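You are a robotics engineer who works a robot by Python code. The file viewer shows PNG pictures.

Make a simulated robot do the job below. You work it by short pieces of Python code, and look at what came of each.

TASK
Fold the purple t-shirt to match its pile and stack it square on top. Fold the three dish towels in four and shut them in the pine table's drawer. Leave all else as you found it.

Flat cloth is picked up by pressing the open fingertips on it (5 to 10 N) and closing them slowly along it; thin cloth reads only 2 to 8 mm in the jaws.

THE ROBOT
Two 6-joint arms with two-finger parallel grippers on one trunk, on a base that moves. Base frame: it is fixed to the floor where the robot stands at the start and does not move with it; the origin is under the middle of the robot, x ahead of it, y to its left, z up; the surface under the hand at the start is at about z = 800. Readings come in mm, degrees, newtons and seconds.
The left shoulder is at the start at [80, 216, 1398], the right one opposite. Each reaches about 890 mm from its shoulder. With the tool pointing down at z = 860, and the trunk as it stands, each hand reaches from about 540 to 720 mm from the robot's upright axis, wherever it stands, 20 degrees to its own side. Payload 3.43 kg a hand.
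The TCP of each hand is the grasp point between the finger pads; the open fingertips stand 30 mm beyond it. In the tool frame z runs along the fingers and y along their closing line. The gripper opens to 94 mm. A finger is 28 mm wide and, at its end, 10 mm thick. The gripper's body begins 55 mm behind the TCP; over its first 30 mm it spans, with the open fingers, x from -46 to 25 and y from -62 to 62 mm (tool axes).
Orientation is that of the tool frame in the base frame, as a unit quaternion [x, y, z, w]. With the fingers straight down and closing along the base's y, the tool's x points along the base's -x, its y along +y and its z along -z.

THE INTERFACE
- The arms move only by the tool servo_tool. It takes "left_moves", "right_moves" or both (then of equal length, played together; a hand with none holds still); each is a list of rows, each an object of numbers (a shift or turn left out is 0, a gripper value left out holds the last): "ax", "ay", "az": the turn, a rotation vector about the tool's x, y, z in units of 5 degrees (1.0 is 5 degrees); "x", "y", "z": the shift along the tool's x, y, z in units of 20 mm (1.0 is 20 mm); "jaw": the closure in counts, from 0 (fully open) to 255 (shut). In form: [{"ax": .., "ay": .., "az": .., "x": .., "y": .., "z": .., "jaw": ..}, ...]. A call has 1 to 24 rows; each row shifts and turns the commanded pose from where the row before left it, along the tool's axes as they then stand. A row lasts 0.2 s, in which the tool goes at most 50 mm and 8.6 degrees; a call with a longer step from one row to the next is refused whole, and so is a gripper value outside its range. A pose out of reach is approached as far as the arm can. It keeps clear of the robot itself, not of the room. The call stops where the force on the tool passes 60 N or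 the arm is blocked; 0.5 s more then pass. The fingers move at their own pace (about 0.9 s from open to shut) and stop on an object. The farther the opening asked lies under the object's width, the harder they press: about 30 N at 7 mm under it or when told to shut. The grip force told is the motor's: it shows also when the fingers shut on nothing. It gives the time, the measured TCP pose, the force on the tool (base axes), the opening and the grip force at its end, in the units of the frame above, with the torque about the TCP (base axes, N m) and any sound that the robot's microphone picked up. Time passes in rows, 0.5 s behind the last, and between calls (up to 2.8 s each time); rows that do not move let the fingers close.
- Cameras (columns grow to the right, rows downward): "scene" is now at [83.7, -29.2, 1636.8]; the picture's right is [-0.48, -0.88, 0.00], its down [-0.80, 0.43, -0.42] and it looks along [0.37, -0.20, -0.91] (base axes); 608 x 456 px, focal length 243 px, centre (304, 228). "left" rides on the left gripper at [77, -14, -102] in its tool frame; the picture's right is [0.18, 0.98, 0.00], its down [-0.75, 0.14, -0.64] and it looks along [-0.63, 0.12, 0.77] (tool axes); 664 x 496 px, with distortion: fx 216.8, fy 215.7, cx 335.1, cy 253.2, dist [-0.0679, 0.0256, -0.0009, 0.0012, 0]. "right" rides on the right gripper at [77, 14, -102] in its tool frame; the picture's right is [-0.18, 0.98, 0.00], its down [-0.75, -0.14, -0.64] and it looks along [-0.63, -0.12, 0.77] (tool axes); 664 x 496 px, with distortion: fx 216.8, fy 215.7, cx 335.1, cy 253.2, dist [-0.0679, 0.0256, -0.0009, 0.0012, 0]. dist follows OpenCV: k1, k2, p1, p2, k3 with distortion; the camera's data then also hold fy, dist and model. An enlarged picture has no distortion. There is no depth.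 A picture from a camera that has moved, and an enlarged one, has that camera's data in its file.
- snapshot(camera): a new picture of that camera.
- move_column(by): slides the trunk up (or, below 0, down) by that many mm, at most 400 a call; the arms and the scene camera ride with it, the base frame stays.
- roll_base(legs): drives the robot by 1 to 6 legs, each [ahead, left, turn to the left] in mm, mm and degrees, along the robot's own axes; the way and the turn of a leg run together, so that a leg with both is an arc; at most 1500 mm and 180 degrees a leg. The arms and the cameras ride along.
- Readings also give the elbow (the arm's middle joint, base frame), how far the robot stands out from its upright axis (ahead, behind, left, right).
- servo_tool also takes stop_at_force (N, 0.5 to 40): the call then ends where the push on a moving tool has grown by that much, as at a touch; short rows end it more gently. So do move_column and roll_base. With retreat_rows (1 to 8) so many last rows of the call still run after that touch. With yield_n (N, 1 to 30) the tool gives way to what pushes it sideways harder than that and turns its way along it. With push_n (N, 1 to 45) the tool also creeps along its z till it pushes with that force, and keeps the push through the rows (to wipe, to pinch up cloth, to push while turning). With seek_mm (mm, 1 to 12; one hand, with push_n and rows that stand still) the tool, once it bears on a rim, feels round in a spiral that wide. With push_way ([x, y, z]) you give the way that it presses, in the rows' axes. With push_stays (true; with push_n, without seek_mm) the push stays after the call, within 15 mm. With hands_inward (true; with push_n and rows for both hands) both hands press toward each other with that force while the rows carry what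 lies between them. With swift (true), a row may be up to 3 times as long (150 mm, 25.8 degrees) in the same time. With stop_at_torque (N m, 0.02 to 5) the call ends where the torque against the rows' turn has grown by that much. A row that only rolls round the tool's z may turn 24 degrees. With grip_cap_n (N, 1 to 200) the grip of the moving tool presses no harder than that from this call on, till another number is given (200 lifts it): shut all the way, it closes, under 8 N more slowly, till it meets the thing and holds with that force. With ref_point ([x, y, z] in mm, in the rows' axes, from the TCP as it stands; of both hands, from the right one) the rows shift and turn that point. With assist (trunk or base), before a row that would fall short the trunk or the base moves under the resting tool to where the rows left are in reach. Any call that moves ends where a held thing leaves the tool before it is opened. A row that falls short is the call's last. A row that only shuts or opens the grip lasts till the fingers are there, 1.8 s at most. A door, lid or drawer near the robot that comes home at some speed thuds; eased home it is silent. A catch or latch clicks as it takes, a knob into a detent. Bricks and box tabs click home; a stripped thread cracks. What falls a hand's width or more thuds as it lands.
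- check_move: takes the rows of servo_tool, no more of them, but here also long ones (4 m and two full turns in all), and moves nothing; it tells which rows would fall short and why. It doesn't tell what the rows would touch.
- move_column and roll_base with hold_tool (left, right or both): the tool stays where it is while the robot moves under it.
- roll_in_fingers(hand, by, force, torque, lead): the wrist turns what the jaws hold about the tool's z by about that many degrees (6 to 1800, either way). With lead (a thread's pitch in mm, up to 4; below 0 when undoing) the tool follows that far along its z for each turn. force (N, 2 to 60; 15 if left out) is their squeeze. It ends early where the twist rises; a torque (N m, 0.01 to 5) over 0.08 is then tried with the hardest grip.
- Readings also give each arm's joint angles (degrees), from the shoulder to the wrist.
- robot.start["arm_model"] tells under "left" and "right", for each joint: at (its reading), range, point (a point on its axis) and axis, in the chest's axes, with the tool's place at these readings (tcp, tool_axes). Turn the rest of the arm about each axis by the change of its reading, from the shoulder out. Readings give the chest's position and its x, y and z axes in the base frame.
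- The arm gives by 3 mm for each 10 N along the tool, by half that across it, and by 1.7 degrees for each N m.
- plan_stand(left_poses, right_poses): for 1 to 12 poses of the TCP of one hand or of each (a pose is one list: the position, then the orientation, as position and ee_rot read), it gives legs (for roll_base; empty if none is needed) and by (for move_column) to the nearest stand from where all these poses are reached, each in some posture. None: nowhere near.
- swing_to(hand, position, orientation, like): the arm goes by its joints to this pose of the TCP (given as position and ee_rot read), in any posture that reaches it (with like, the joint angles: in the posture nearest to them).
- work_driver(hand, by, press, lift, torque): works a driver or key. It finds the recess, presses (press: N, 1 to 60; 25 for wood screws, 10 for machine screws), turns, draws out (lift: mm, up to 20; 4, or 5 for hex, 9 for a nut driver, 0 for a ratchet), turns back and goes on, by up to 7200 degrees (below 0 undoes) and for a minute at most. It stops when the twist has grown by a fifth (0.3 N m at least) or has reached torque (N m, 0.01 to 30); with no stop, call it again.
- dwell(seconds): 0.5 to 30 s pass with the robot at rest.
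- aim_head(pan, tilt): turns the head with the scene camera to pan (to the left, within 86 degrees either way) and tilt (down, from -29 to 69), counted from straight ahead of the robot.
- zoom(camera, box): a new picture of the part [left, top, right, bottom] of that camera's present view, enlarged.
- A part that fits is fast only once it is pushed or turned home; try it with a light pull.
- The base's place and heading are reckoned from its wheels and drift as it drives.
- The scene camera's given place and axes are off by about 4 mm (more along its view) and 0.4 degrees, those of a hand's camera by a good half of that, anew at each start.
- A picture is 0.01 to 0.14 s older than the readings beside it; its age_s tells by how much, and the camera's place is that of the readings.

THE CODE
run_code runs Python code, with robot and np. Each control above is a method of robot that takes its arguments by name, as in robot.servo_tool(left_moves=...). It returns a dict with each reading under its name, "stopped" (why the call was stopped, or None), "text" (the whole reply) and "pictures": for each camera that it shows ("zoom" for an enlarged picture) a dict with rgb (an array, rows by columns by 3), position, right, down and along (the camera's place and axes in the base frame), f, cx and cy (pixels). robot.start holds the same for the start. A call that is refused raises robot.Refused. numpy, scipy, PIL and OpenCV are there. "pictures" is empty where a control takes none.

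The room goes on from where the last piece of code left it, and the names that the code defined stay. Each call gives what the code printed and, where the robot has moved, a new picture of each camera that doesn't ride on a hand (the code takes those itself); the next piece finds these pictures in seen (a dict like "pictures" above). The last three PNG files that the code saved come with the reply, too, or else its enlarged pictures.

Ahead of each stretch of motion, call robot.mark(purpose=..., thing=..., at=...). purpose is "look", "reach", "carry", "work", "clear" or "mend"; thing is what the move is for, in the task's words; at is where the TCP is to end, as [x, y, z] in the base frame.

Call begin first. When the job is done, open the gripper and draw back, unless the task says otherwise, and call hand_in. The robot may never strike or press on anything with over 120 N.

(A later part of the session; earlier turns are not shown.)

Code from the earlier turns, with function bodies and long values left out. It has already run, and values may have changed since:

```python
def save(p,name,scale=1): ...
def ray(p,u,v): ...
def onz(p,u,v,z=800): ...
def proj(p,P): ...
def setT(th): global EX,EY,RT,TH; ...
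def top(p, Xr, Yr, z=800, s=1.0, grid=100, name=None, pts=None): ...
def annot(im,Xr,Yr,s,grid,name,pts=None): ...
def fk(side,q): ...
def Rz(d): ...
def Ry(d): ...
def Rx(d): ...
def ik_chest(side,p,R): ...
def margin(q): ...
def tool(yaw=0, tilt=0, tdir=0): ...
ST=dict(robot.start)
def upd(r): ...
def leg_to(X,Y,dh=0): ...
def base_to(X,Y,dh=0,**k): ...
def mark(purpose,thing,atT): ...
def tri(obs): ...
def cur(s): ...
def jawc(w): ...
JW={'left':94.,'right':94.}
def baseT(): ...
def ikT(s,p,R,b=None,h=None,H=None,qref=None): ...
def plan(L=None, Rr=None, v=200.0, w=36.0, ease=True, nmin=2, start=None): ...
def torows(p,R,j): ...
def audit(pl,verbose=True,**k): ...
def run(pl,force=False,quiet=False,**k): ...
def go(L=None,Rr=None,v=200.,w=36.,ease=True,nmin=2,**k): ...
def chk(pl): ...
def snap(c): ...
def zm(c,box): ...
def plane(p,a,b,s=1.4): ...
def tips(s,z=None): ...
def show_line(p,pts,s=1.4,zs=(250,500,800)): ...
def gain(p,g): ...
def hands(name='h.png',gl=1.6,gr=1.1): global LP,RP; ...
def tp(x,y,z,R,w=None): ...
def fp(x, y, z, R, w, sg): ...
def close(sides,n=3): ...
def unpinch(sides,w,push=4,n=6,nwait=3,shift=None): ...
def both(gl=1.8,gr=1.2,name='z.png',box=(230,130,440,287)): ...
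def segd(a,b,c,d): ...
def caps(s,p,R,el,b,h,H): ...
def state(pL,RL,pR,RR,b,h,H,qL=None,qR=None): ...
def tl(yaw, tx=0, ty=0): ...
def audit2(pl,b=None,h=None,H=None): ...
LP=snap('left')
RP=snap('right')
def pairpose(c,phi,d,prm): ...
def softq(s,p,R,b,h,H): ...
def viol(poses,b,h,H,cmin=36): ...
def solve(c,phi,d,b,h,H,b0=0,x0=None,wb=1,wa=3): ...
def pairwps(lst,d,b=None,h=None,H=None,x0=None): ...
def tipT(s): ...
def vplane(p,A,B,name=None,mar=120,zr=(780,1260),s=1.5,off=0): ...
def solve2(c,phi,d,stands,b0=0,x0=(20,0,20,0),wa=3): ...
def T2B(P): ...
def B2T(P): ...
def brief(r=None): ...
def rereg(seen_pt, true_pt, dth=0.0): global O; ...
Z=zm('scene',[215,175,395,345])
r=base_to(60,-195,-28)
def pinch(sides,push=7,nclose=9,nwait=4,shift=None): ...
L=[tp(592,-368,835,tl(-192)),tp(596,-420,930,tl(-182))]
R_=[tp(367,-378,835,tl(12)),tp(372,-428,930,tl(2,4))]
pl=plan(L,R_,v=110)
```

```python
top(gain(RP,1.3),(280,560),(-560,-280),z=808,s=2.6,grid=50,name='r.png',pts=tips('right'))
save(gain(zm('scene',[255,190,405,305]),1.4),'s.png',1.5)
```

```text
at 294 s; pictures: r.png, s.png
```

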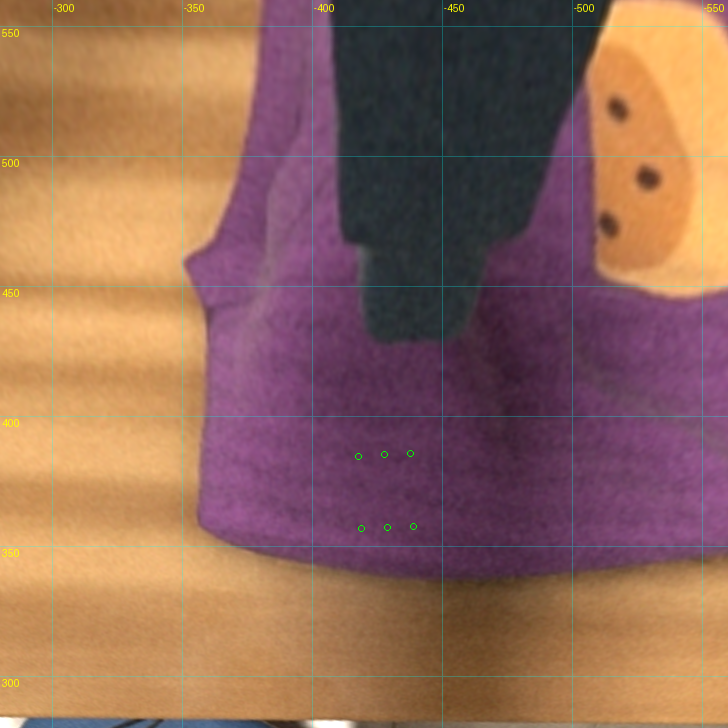

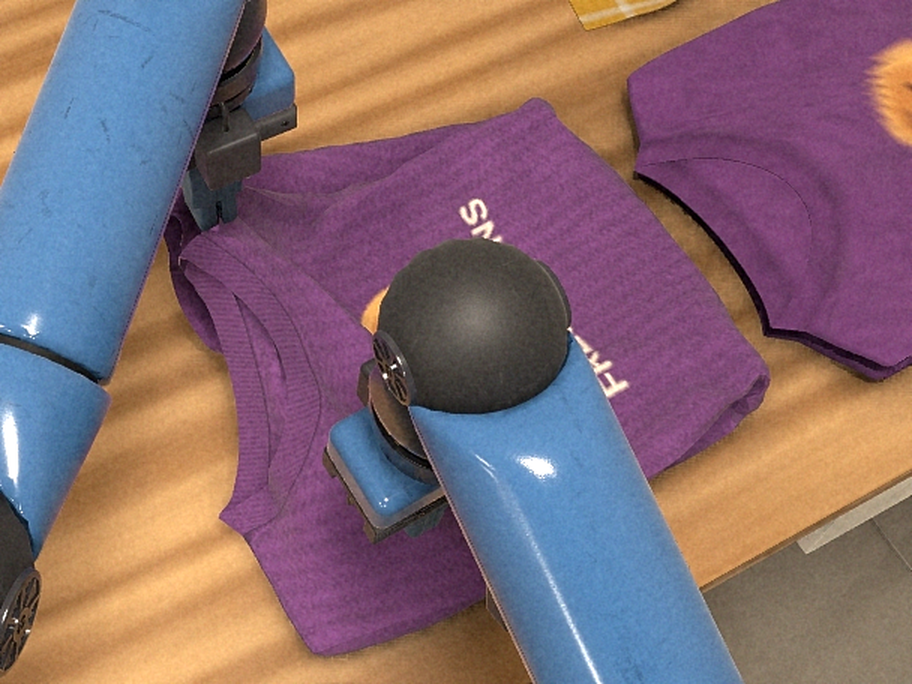

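```python
mark('mend','purple t-shirt',[392,-391,835])
go(Rr=[tp(388,-398,865,tl(0,2),50),tp(392,-392,814,tl(0),50)],v=110,quiet=True)
pinch(['right'],push=8,nclose=10,nwait=5)
save(gain(zm('right',[220,110,440,275]),1.4),'r.png')
```

```text
t 305.2 stopped None base [  56.2 -197.5] -27.6 H 1430.3
  left tip [ 595.7 -418.5  925.2] F [ 1.1 -0.  -0.4] w 2.4 gf 30.1 q [ -18   29    0   73    0 -102 -136]
  right tip [ 393.3 -391.6  804.3] F [-0.3  0.3  7.8] w 5.9 gf 6.4 q [-33   2   0  90   0 -91   5]
at 305 s; pictures: scene, r.png
```

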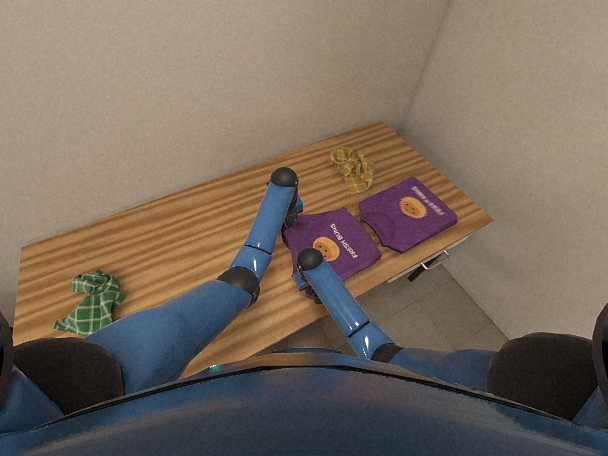

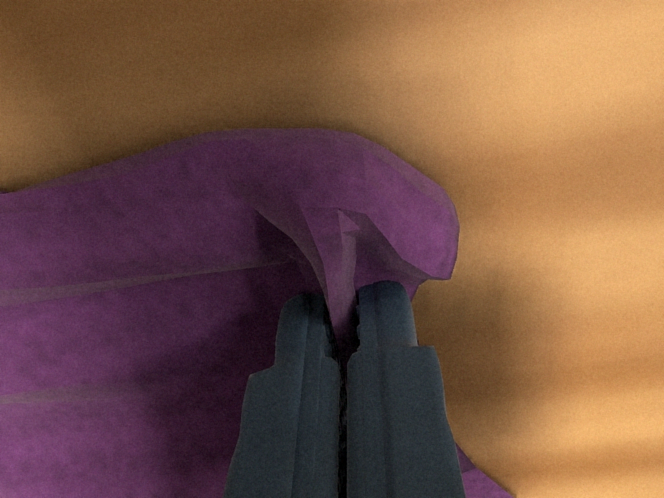

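```python
mark('mend','purple t-shirt',[596,-1010,958])
go([tp(594,-416,930,tl(-182))],[tp(378,-440,930,tl(0,4))],v=110,quiet=True)
r=base_to(56,-500,-27.6); brief(r); hands('h0.png')
r=base_to(56,-790,-27.6); brief(r); hands()
```

```text
t 310.1 stopped None base [  57.3 -497.3] -27.9 H 1430.3
  left tip [ 591.7 -720.2  930.2] F [ 0.8  0.  -1.4] w 2.4 gf 29.9 q [ -18   28    0   75    0 -103 -136]
  right tip [ 375.3 -743.9  926. ] F [-1.1 -0.5  0. ] w 5.2 gf 3.5 q [ -25   -1    0  115    0 -110   -3]
t 312.9 stopped None base [  55.  -792.4] -27.6 H 1430.3
  left tip [  591.1 -1013.9   930. ] F [ 0.7 -0.1 -1.2] w 2.4 gf 30.3 q [ -18   28    0   75    0 -103 -136]
  right tip [  374.6 -1038.    925.8] F [-0.3 -1.7 -1. ] w 5.2 gf 3.7 q [ -25   -1    0  115    0 -110   -3]
at 313 s; pictures: scene, h0.png, h.png
```

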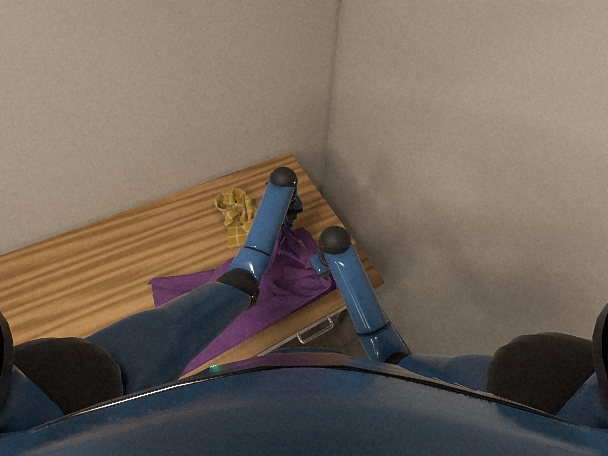

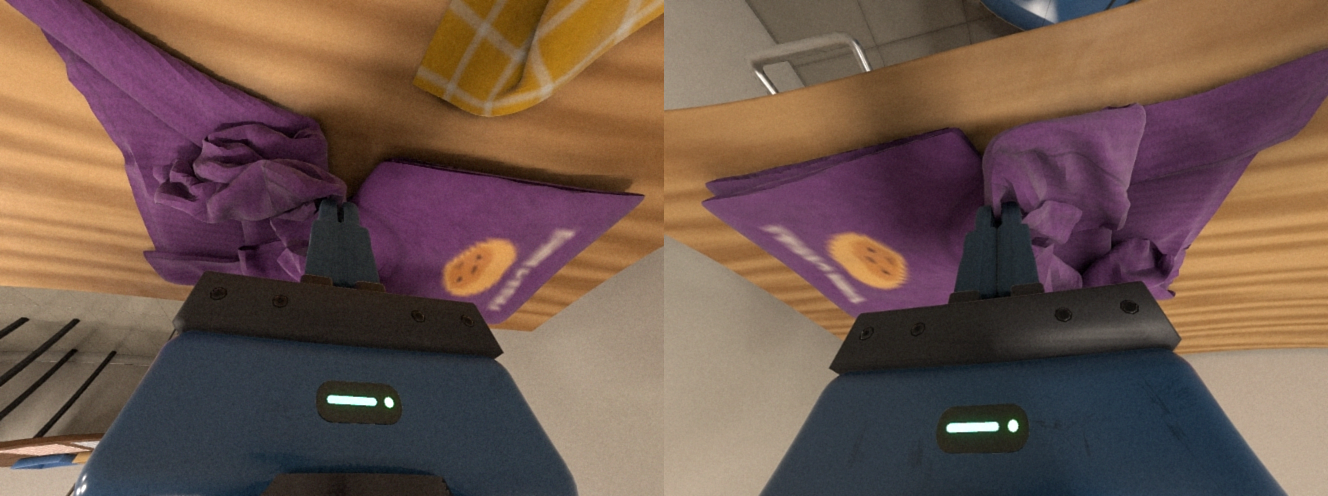

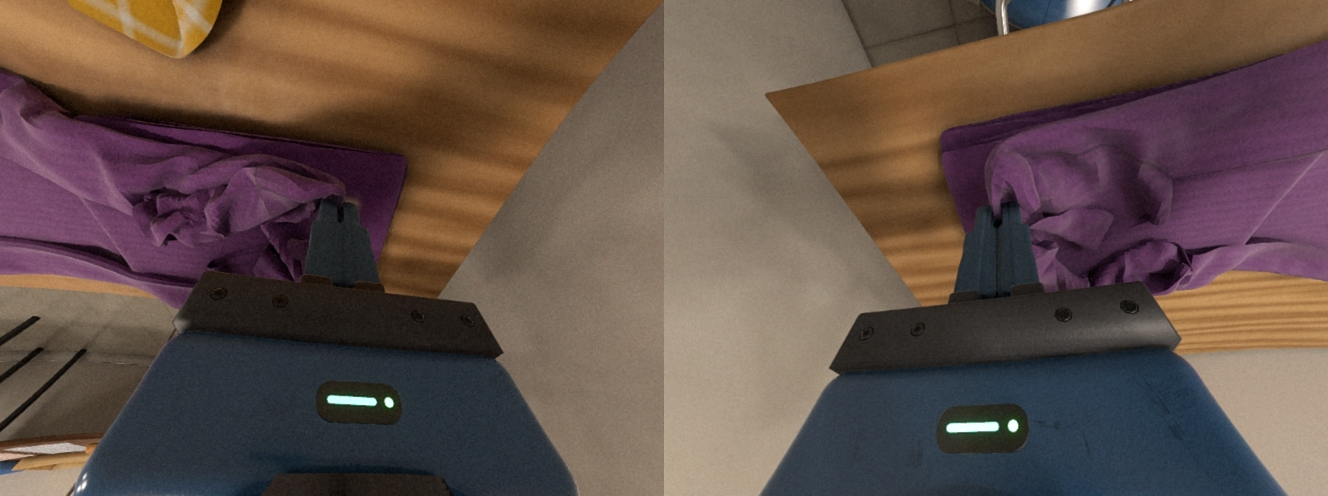

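```python
mark('mend','purple t-shirt',[591,-1050,885])
go([tp(592,-1048,858,tl(-182,0,0))],[tp(375,-1066,858,tl(0,2,0))],v=90,quiet=True)
mark('clear','purple t-shirt',[591,-1040,960])
pl=plan([tp(592,-1050,858,tl(-182),16),tp(592,-1052,866,tl(-182),40),tp(592,-1045,935,tl(-182),44)],[tp(375,-1068,858,tl(0,2),16),tp(375,-1070,866,tl(0,2),40),tp(372,-1060,935,tl(0,6),44)],v=50,w=20); audit(pl); run(pl)
hands('h0.png')
mark('mend','purple t-shirt',[690,-450,960])
r=base_to(70,-230,-28); brief(r); hands()
Z=zm('scene',[205,165,475,345]); save(gain(Z,1.4),'z.png',1.7)
```

```text
audit left rows 10 margin (np.float64(14.3), 10, array([ -21.,   33.,    0.,   68.,    0., -101., -134.])) elbow z 1147 jump 2 end q [ -21.   33.    0.   68.    0. -101. -134.]
 audit right rows 10 margin (np.float64(5.7), 10, array([ -20.,   -3.,    0.,  118.,    1., -109.,   -7.])) elbow z 1067 jump 2 end q [ -20.   -3.    0.  118.    1. -109.   -7.]
t 317.4 stopped None base [  55.  -792.2] -27.5 H 1430.3
  left tip [  592.2 -1044.6   933.9] F [ 1.3 -0.5 -0.9] w 44.8 gf 0.1 q [ -20   33    0   68    0 -101 -134]
  right tip [  372.1 -1060.5   935.7] F [ 0.4 -0.5  0.2] w 43.8 gf 0.0 q [ -21   -2    0  118    0 -110   -6]
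  err left [ 0.3  0.6 -1.1] 0.4
  err right [ 0.2 -0.4  0.8] 0.6
t 321.4 stopped None base [  63.9 -244.9] -28.1 H 1430.3
  left tip [ 601.6 -502.2  934.4] F [ 0.3 -0.3 -0.6] w 44.8 gf 0.0 q [ -20   33    0   68    0 -101 -134]
  right tip [ 381.5 -516.3  934.9] F [-0.8 -1.7  0.7] w 43.8 gf 0.0 q [ -21   -2    0  118    0 -110   -6]
at 321 s; pictures: scene, h0.png, h.png, z.png
```

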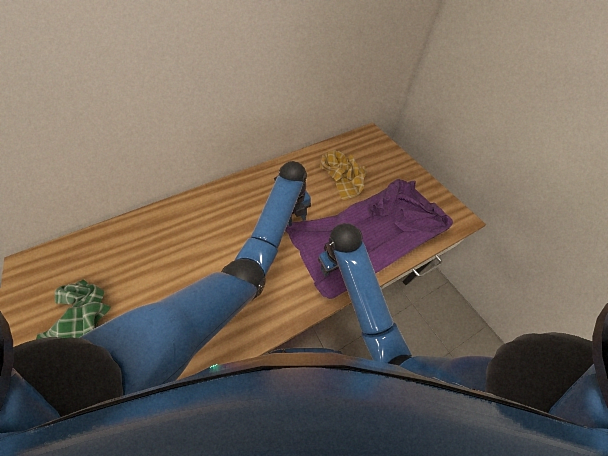

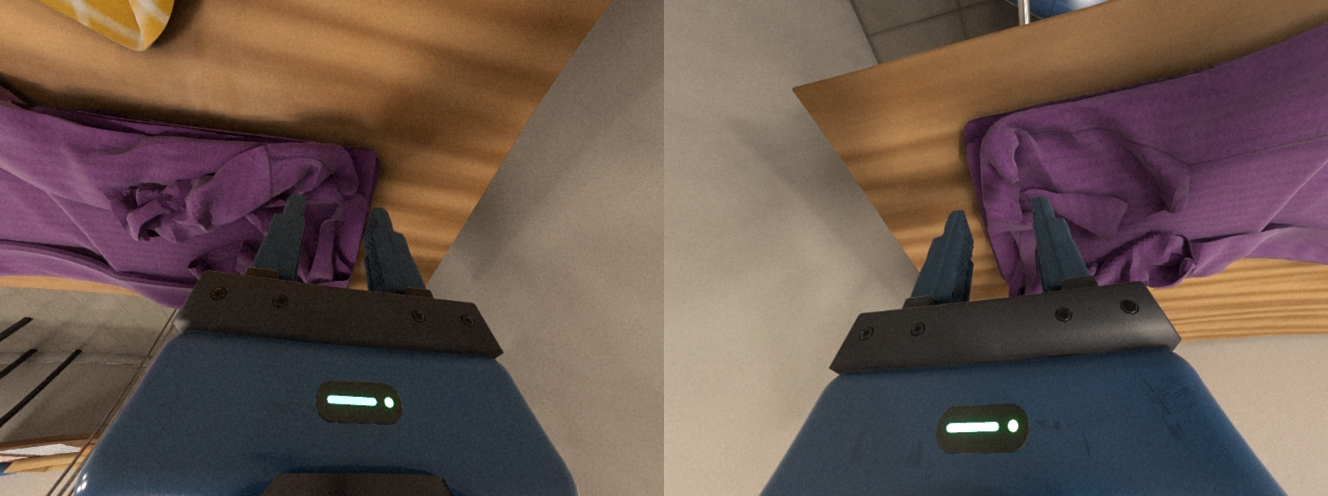

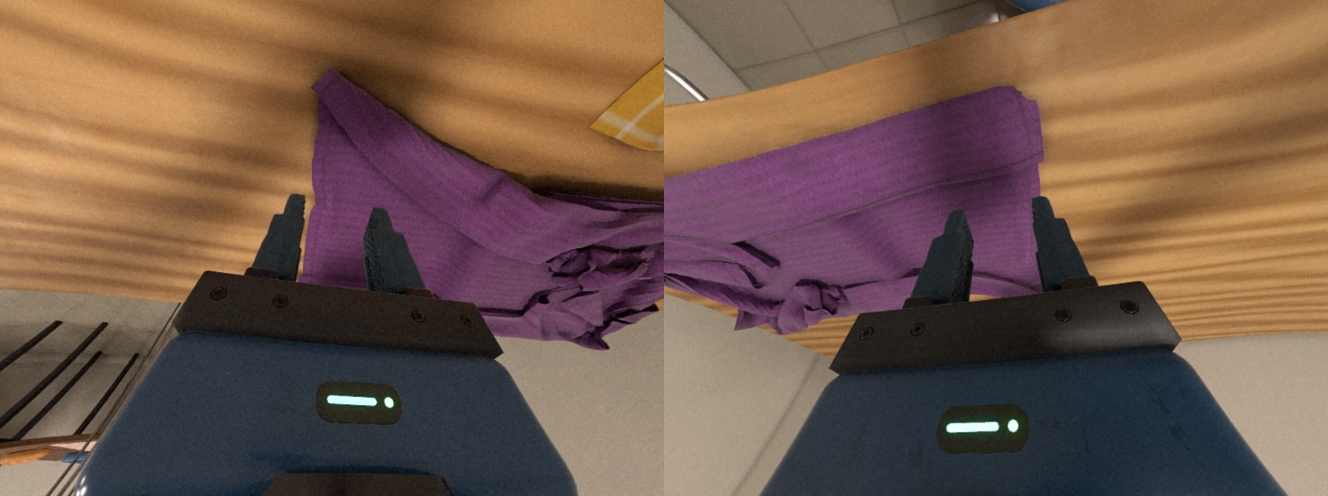

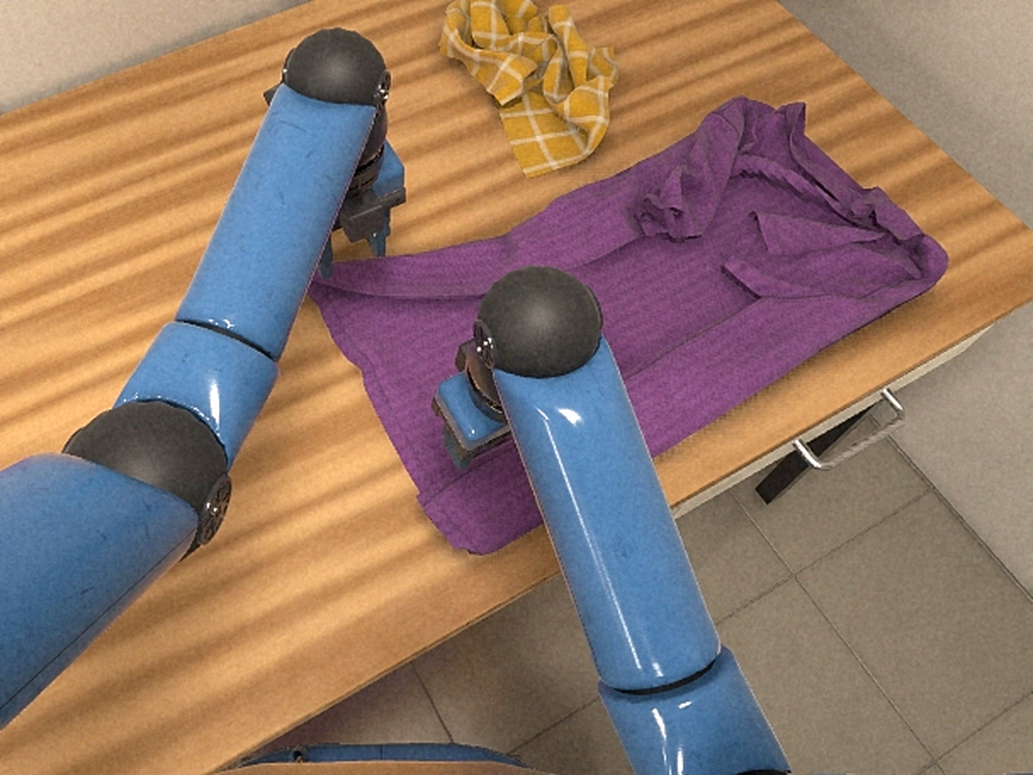

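```python
brief()
```

```text
t 321.4 stopped None base [  63.9 -244.9] -28.1 H 1430.3
  left tip [ 601.6 -502.2  934.4] F [ 0.3 -0.3 -0.6] w 44.8 gf 0.0 q [ -20   33    0   68    0 -101 -134]
  right tip [ 381.5 -516.3  934.9] F [-0.8 -1.7  0.7] w 43.8 gf 0.0 q [ -21   -2    0  118    0 -110   -6]
at 321 s; pictures: none, as the robot has not moved
```

```python
S=snap('scene')
top(gain(S,1.3),(250,850),(-1250,-300),z=810,s=1.1,grid=100,name='a.png')
LP=snap('left'); RP=snap('right')
top(gain(LP,1.9),(280,800),(-800,-350),z=805,s=1.7,grid=50,name='b.png')
top(gain(RP,1.2),(280,800),(-800,-350),z=805,s=1.7,grid=50,name='c.png')
```

```text
at 321 s; pictures: a.png, b.png, c.png
```

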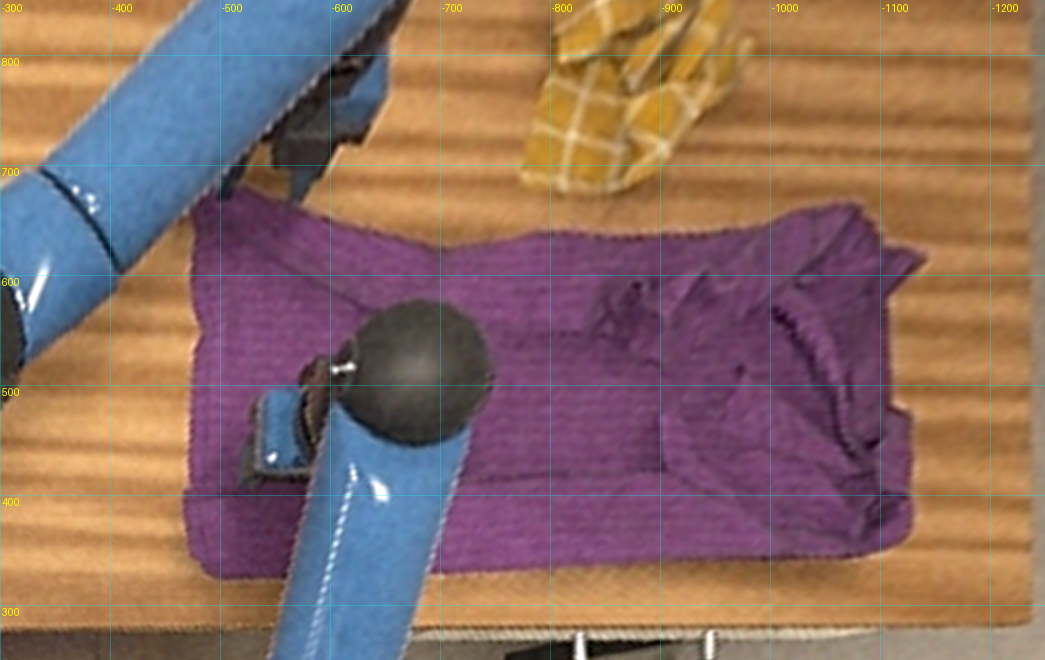

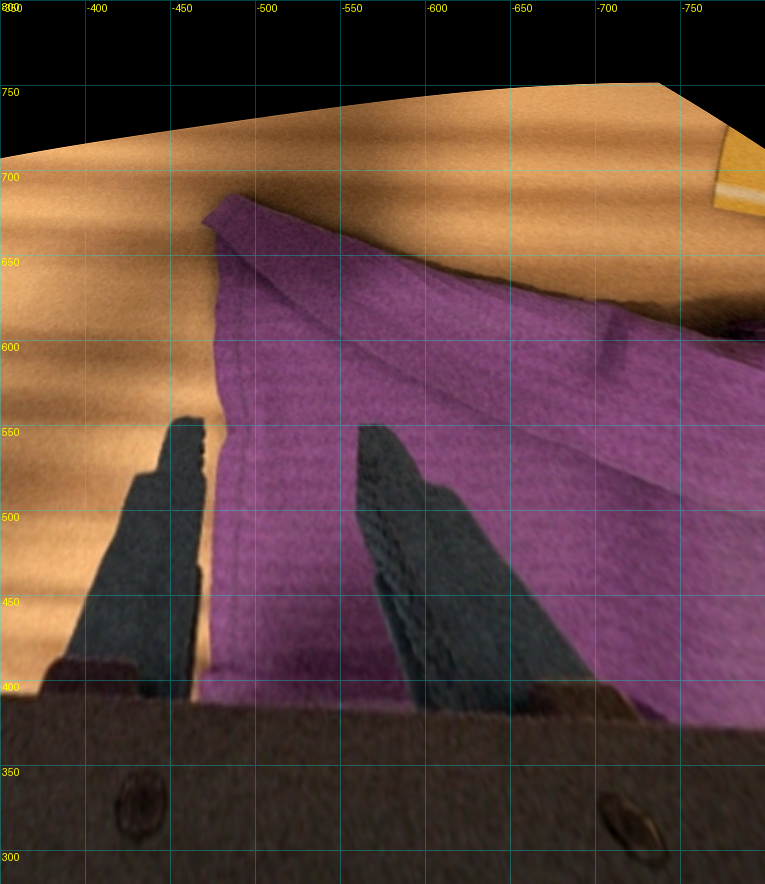

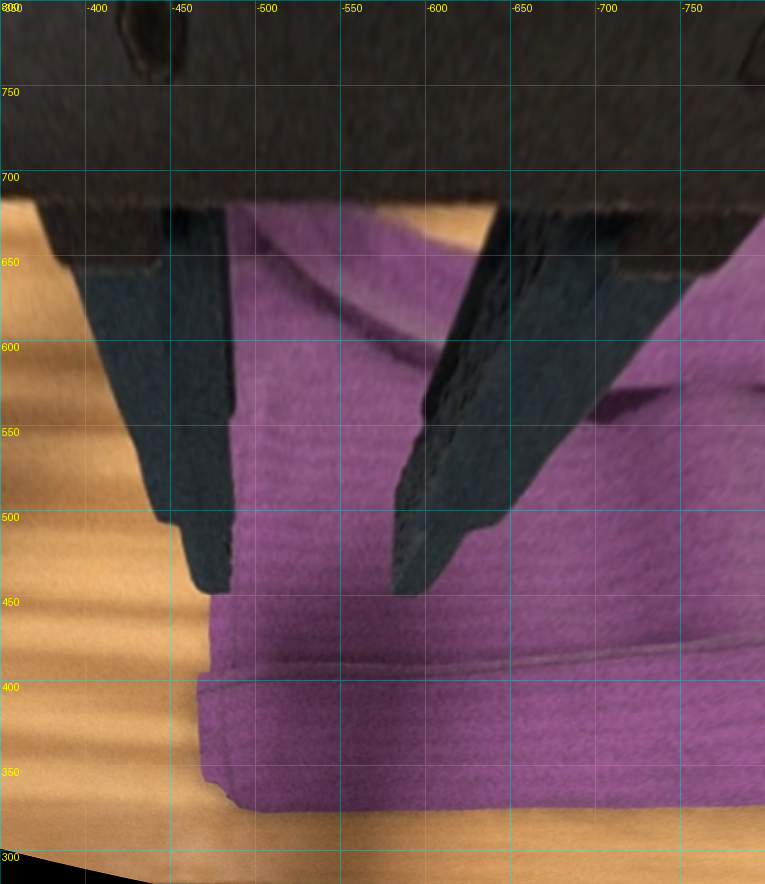

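```python
uv=proj(S,T2B(np.array([[500,-980,830.]])))[0]; print(uv)
Z=zm('scene',(int(uv[0]-70),int(uv[1]-52),int(uv[0]+70),int(uv[1]+53)))
top(gain(Z,1.6),(300,720),(-1180,-760),z=835,s=2.2,grid=50,name='a.png')
hands('b.png',1.9,1.2)
c=T2B(np.array([[665,-475,815.]]))
u=proj(LP,c)[0]; print(u)
ZL=zm('left',(int(max(0,u[0]-100)),int(max(0,u[1]-60)),int(max(0,u[0]-100))+240,int(max(0,u[1]-60))+180)); save(gain(ZL,2.1),'c.png',1.3)
```

```text
[406.31090042 208.14052081]
[316.25075903  93.68403269]
at 321 s; pictures: a.png, b.png, c.png
```

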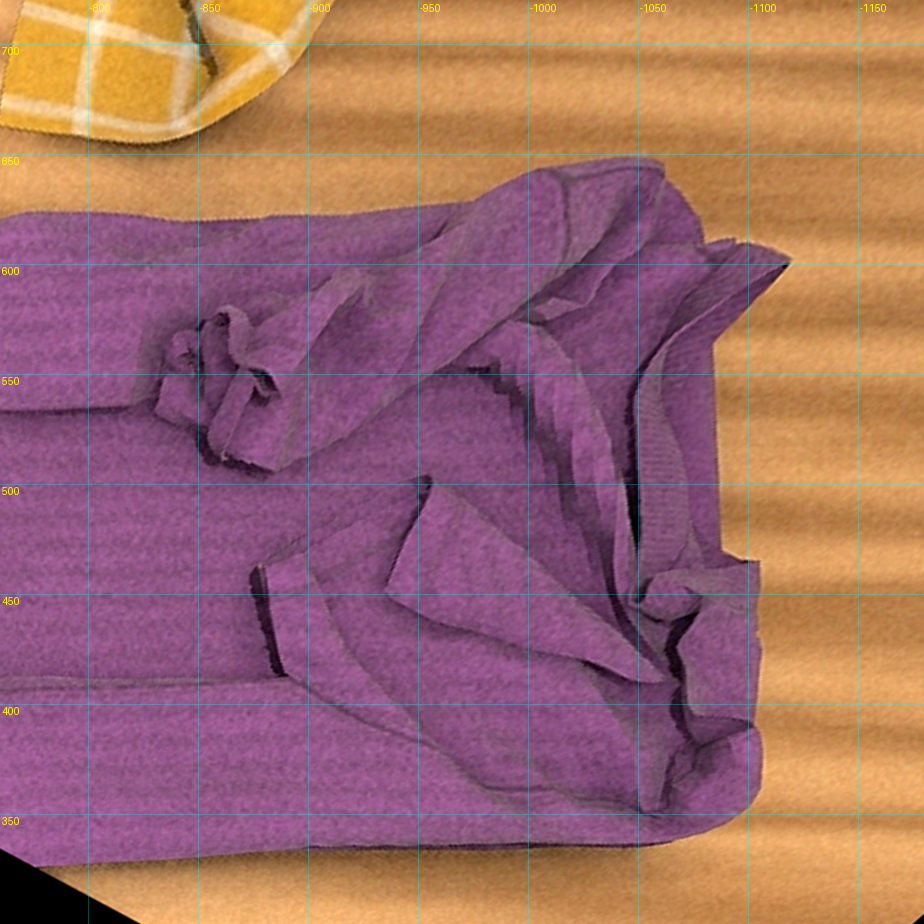

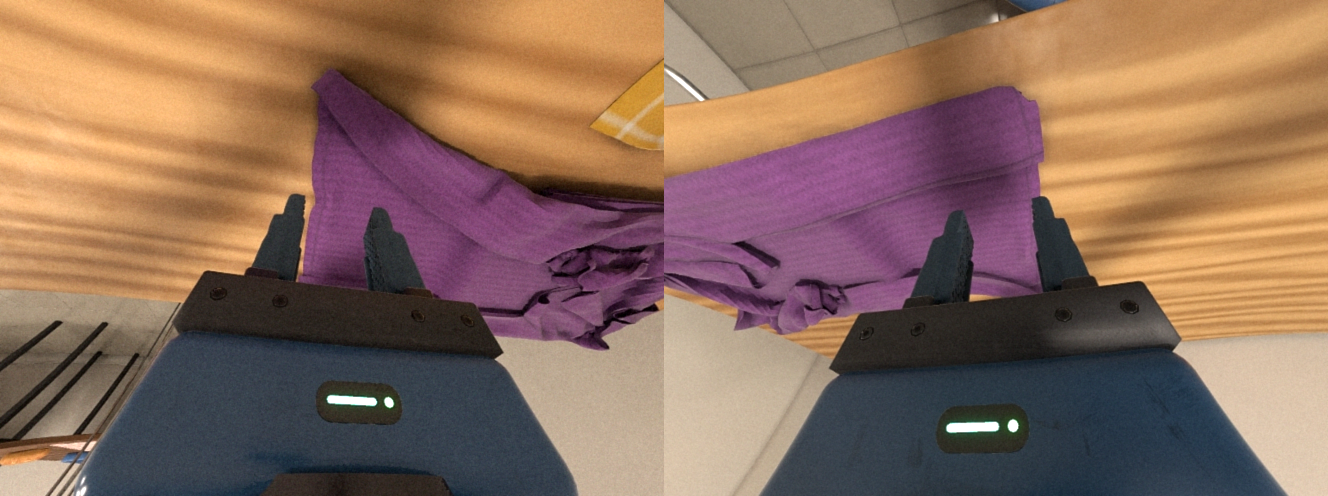

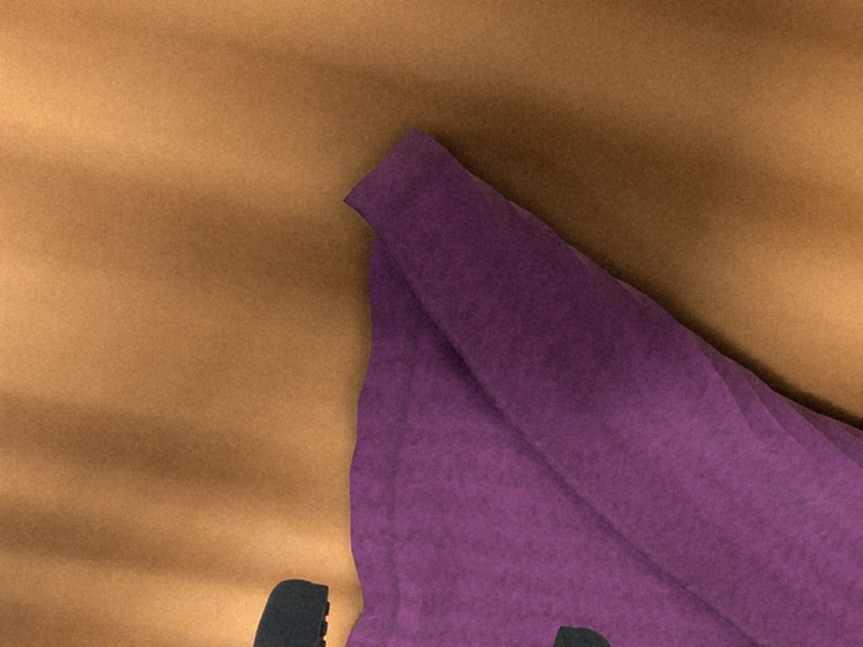

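```python
u=proj(S,T2B(np.array([[665,-475,815.]])))[0]; print(u)
ZS=zm('scene',(int(u[0]-40),int(u[1]-30),int(u[0]+40),int(u[1]+30))); save(gain(ZS,1.6),'a.png',1.3)
for z in (805,820,840,860): print(z,onz(ZL,345/1.3,201/1.3,z),onz(ZL,415/1.3,129/1.3,z))
```

```text
[284.60530972 228.28334982]
805 [ 389.09381746 -699.30868498  805.        ] [ 397.74553628 -722.40788022  805.        ]
820 [ 389.15168839 -700.63678976  820.        ] [ 397.30580068 -722.40742699  820.        ]
840 [ 389.22884963 -702.40759612  840.        ] [ 396.71948655 -722.40682268  840.        ]
860 [ 389.30601087 -704.17840249  860.        ] [ 396.13317242 -722.40621836  860.        ]
at 321 s; pictures: a.png
```

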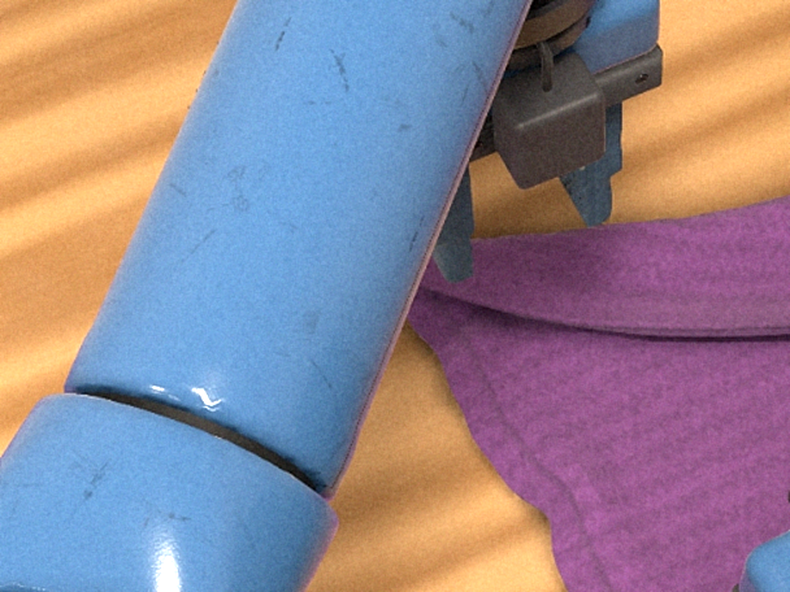

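```python
print('start in T',B2T(np.zeros(3)).round(), {k:v for k,v in ST.items() if 'stand' in k or 'out' in k})
save(gain(S,1.3),'a.png',1.8)
top(gain(S,1.3),(-700,1200),(-1500,1500),z=800,s=0.4,grid=200,name='b.png')
S0=robot.start['pictures']['scene']
top(gain(S0,1.3),(-700,1200),(-1500,1500),z=800,s=0.4,grid=200,name='c.png')
```

```text
start in T [21.  2.  0.] {'stands out': [680.0, 400.0, 350.0, 380.0], "left joints allow a turn about the tool's z of": [30.0, -300.0], "right joints allow a turn about the tool's z of": [170.0, -160.0], 'right hand out of reach, approached as far as the arm can': "row 6 (row 6: the arm would meet the robot's body; short by 6.0 mm and 1.0 degrees)"}
at 321 s; pictures: a.png, b.png, c.png
```

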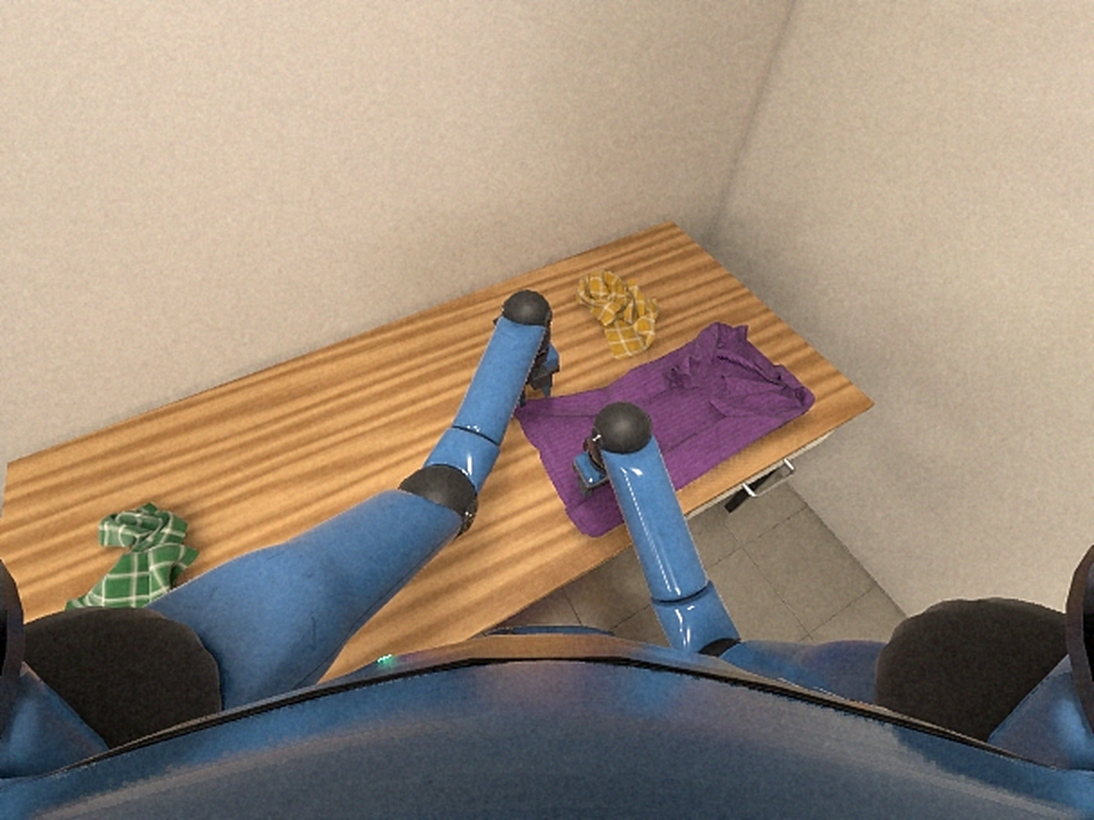

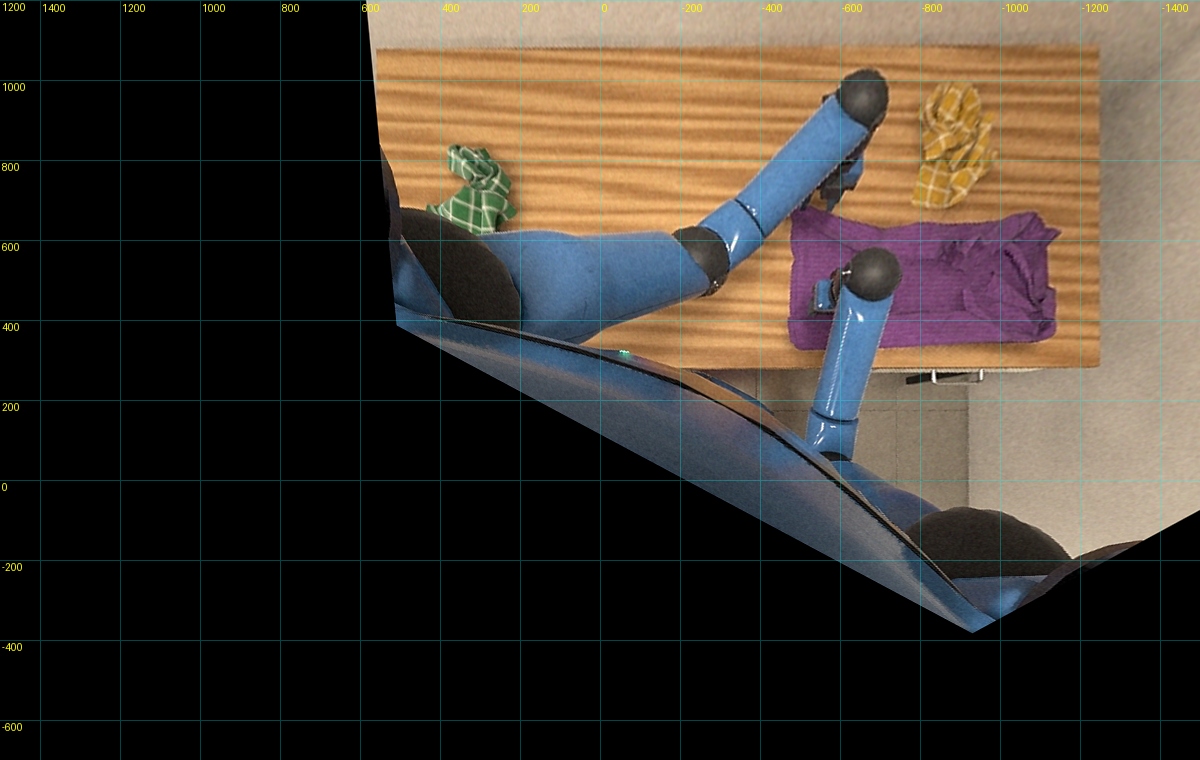

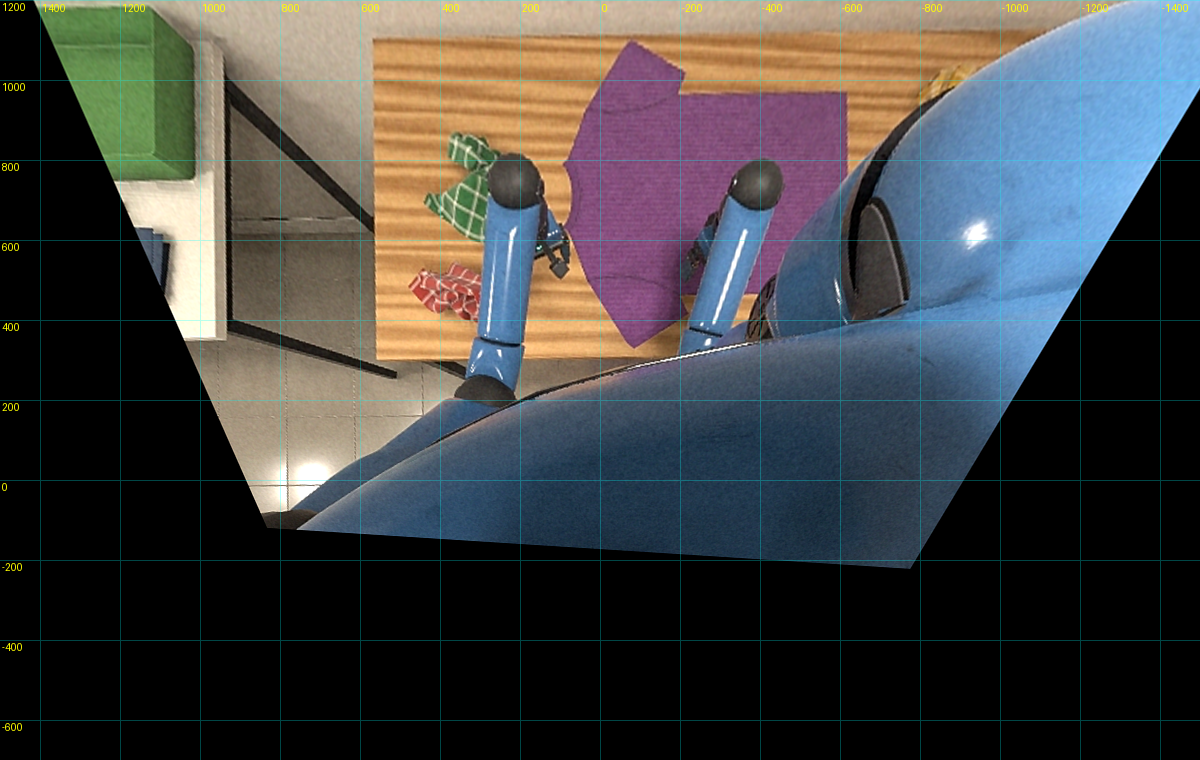

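```python
for s in ('left','right'):
    p,R=cur(s); print(s,R.round(2))
RL=tl(-180,12,0); RR=tl(0,0,0)
pl=plan([tp(655,-494,870,RL,42),tp(664,-494,815,RL,42)],[tp(388,-492,870,RR,36),tp(389,-490,814,RR,36)],v=150)
audit(pl); audit2(pl); chk(pl)
```

```text
left [[ 1.   -0.04 -0.  ]
 [-0.04 -1.   -0.01]
 [-0.    0.01 -1.  ]]
right [[-1.    0.01  0.1 ]
 [ 0.01  1.   -0.  ]
 [-0.1  -0.   -1.  ]]
 audit left rows 6 margin (np.float64(12.3), 6, array([ -19.,   40.,    0.,   32.,  -10.,  -64., -130.])) elbow z 1148 jump 11 end q [ -19.   40.    0.   32.  -10.  -64. -130.]
 audit right rows 6 margin (np.float64(5.5), 0, array([ -21.,   -2.,    0.,  117.,    1., -110.,   -6.])) elbow z 1067 jump 5 end q [-25.   0.   0.  93.  -0. -93.  -3.]
 clearance [101, 96, 85, 74, 73, 79, 83]
every row is in reach
at 321 s; pictures: scene
```

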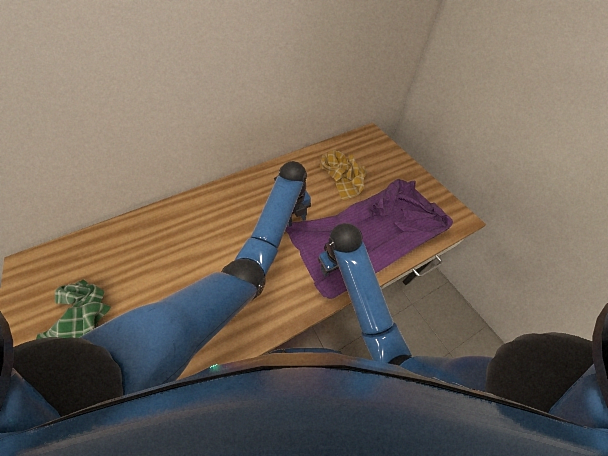

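```python
mark('reach','purple t-shirt',[664,-494,845])
run(pl)
both()
hands('h.png',1.9,1.2)
```

```text
t 323.5 stopped None base [  63.9 -244.5] -28.1 H 1430.3
  left tip [ 663.6 -492.9  814.9] F [ 1.7 -0.  -0.9] w 41.6 gf 0.1 q [ -19   39    0   35  -10  -66 -130]
  right tip [ 388.7 -488.8  813.9] F [ 1.3 -1.6 -0.1] w 35.7 gf 0.0 q [-26   0   0  94   0 -93  -2]
  err left [-0.4  1.1 -0.1] 0.1
  err right [-0.3  1.2 -0.1] 0.1
at 324 s; pictures: scene, z.png, h.png
```

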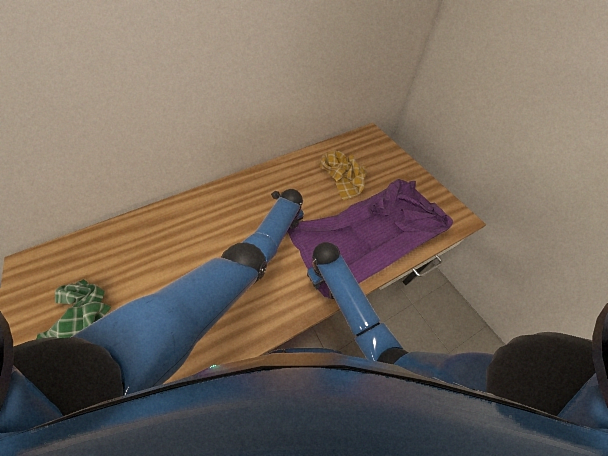

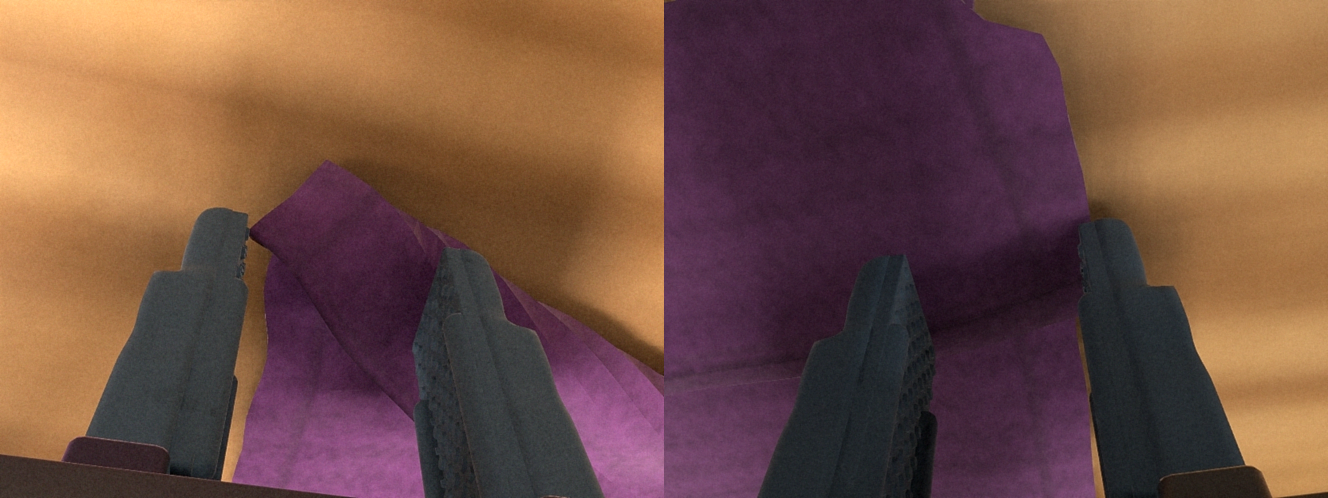

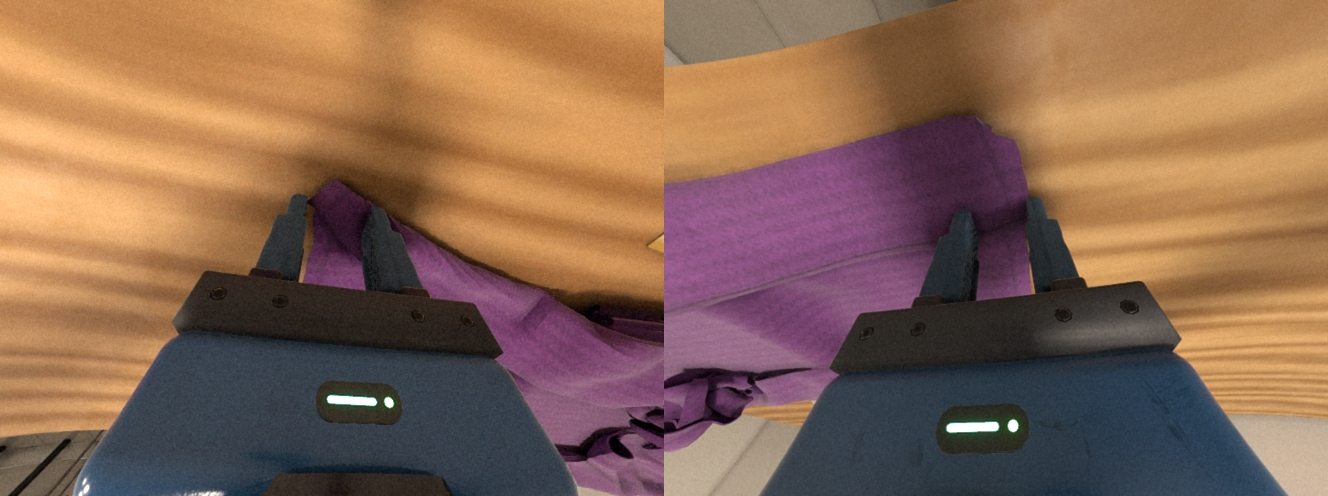

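```python
brief()
mark('reach','purple t-shirt',[664,-498,832])
go([tp(664,-499,807,RL,42)],[tp(389,-491,809,RR,36)],v=40,quiet=True)
pinch(['left','right'],push=6)
both()
```

```text
t 323.5 stopped None base [  63.9 -244.5] -28.1 H 1430.3
  left tip [ 663.6 -492.9  814.9] F [ 1.7 -0.  -0.9] w 41.6 gf 0.1 q [ -19   39    0   35  -10  -66 -130]
  right tip [ 388.7 -488.8  813.9] F [ 1.3 -1.6 -0.1] w 35.7 gf 0.0 q [-26   0   0  94   0 -93  -2]
t 330.0 stopped None base [  63.9 -244.5] -28.1 H 1430.3
  left tip [ 665.9 -501.3  806.7] F [1.8 0.1 6. ] w 4.2 gf 29.0 q [ -19   45    0   21  -10  -58 -128]
  right tip [ 389.7 -490.8  804.9] F [ 0.1 -1.9  6.4] w 2.4 gf 30.7 q [-25   0   0  91   0 -92  -3]
at 330 s; pictures: scene, z.png
```

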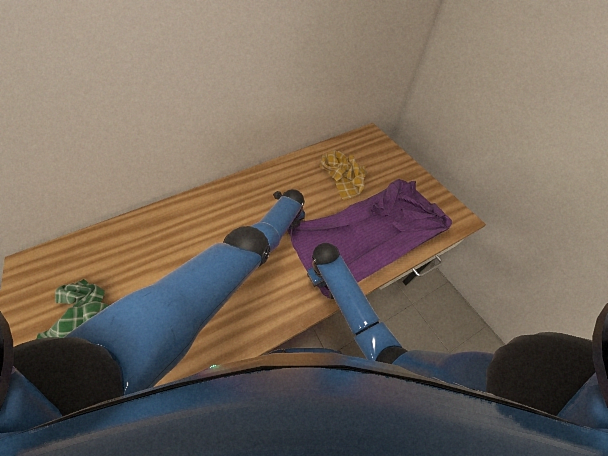

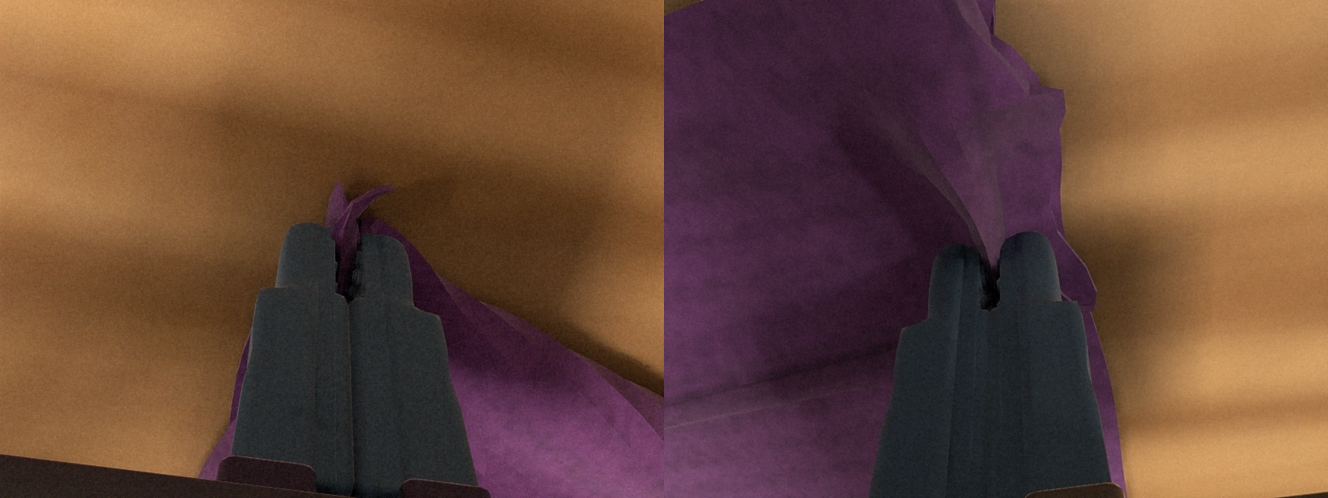

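```python
RL=tl(-180,14,0); RR=tl(0,-4,0)
pl=plan([tp(668,-490,828,RL),tp(676,-440,838,RL),tp(690,-370,838,RL)],[tp(392,-480,826,RR),tp(398,-430,836,RR),tp(408,-362,836,RR)],v=100)
audit(pl); audit2(pl); chk(pl)
```

```text
audit left rows 9 margin (np.float64(-1.5), 0, array([ -19.,   46.,    0.,   18.,  -10.,  -56., -128.])) elbow z 1107 jump 14 end q [  -7.   22.    0.   68.   -8.  -78. -144.]
 audit right rows 9 margin (np.float64(14.7), 4, array([ -33.,    4.,    0.,   92.,    0., -100.,    5.])) elbow z 1068 jump 4 end q [-44.   8.   0.  87.   1. -99.  16.]
 clearance [89, 72, 56, 51, 46, 42, 37, 32, 27, 25]
every row is in reach
at 330 s; pictures: scene
```

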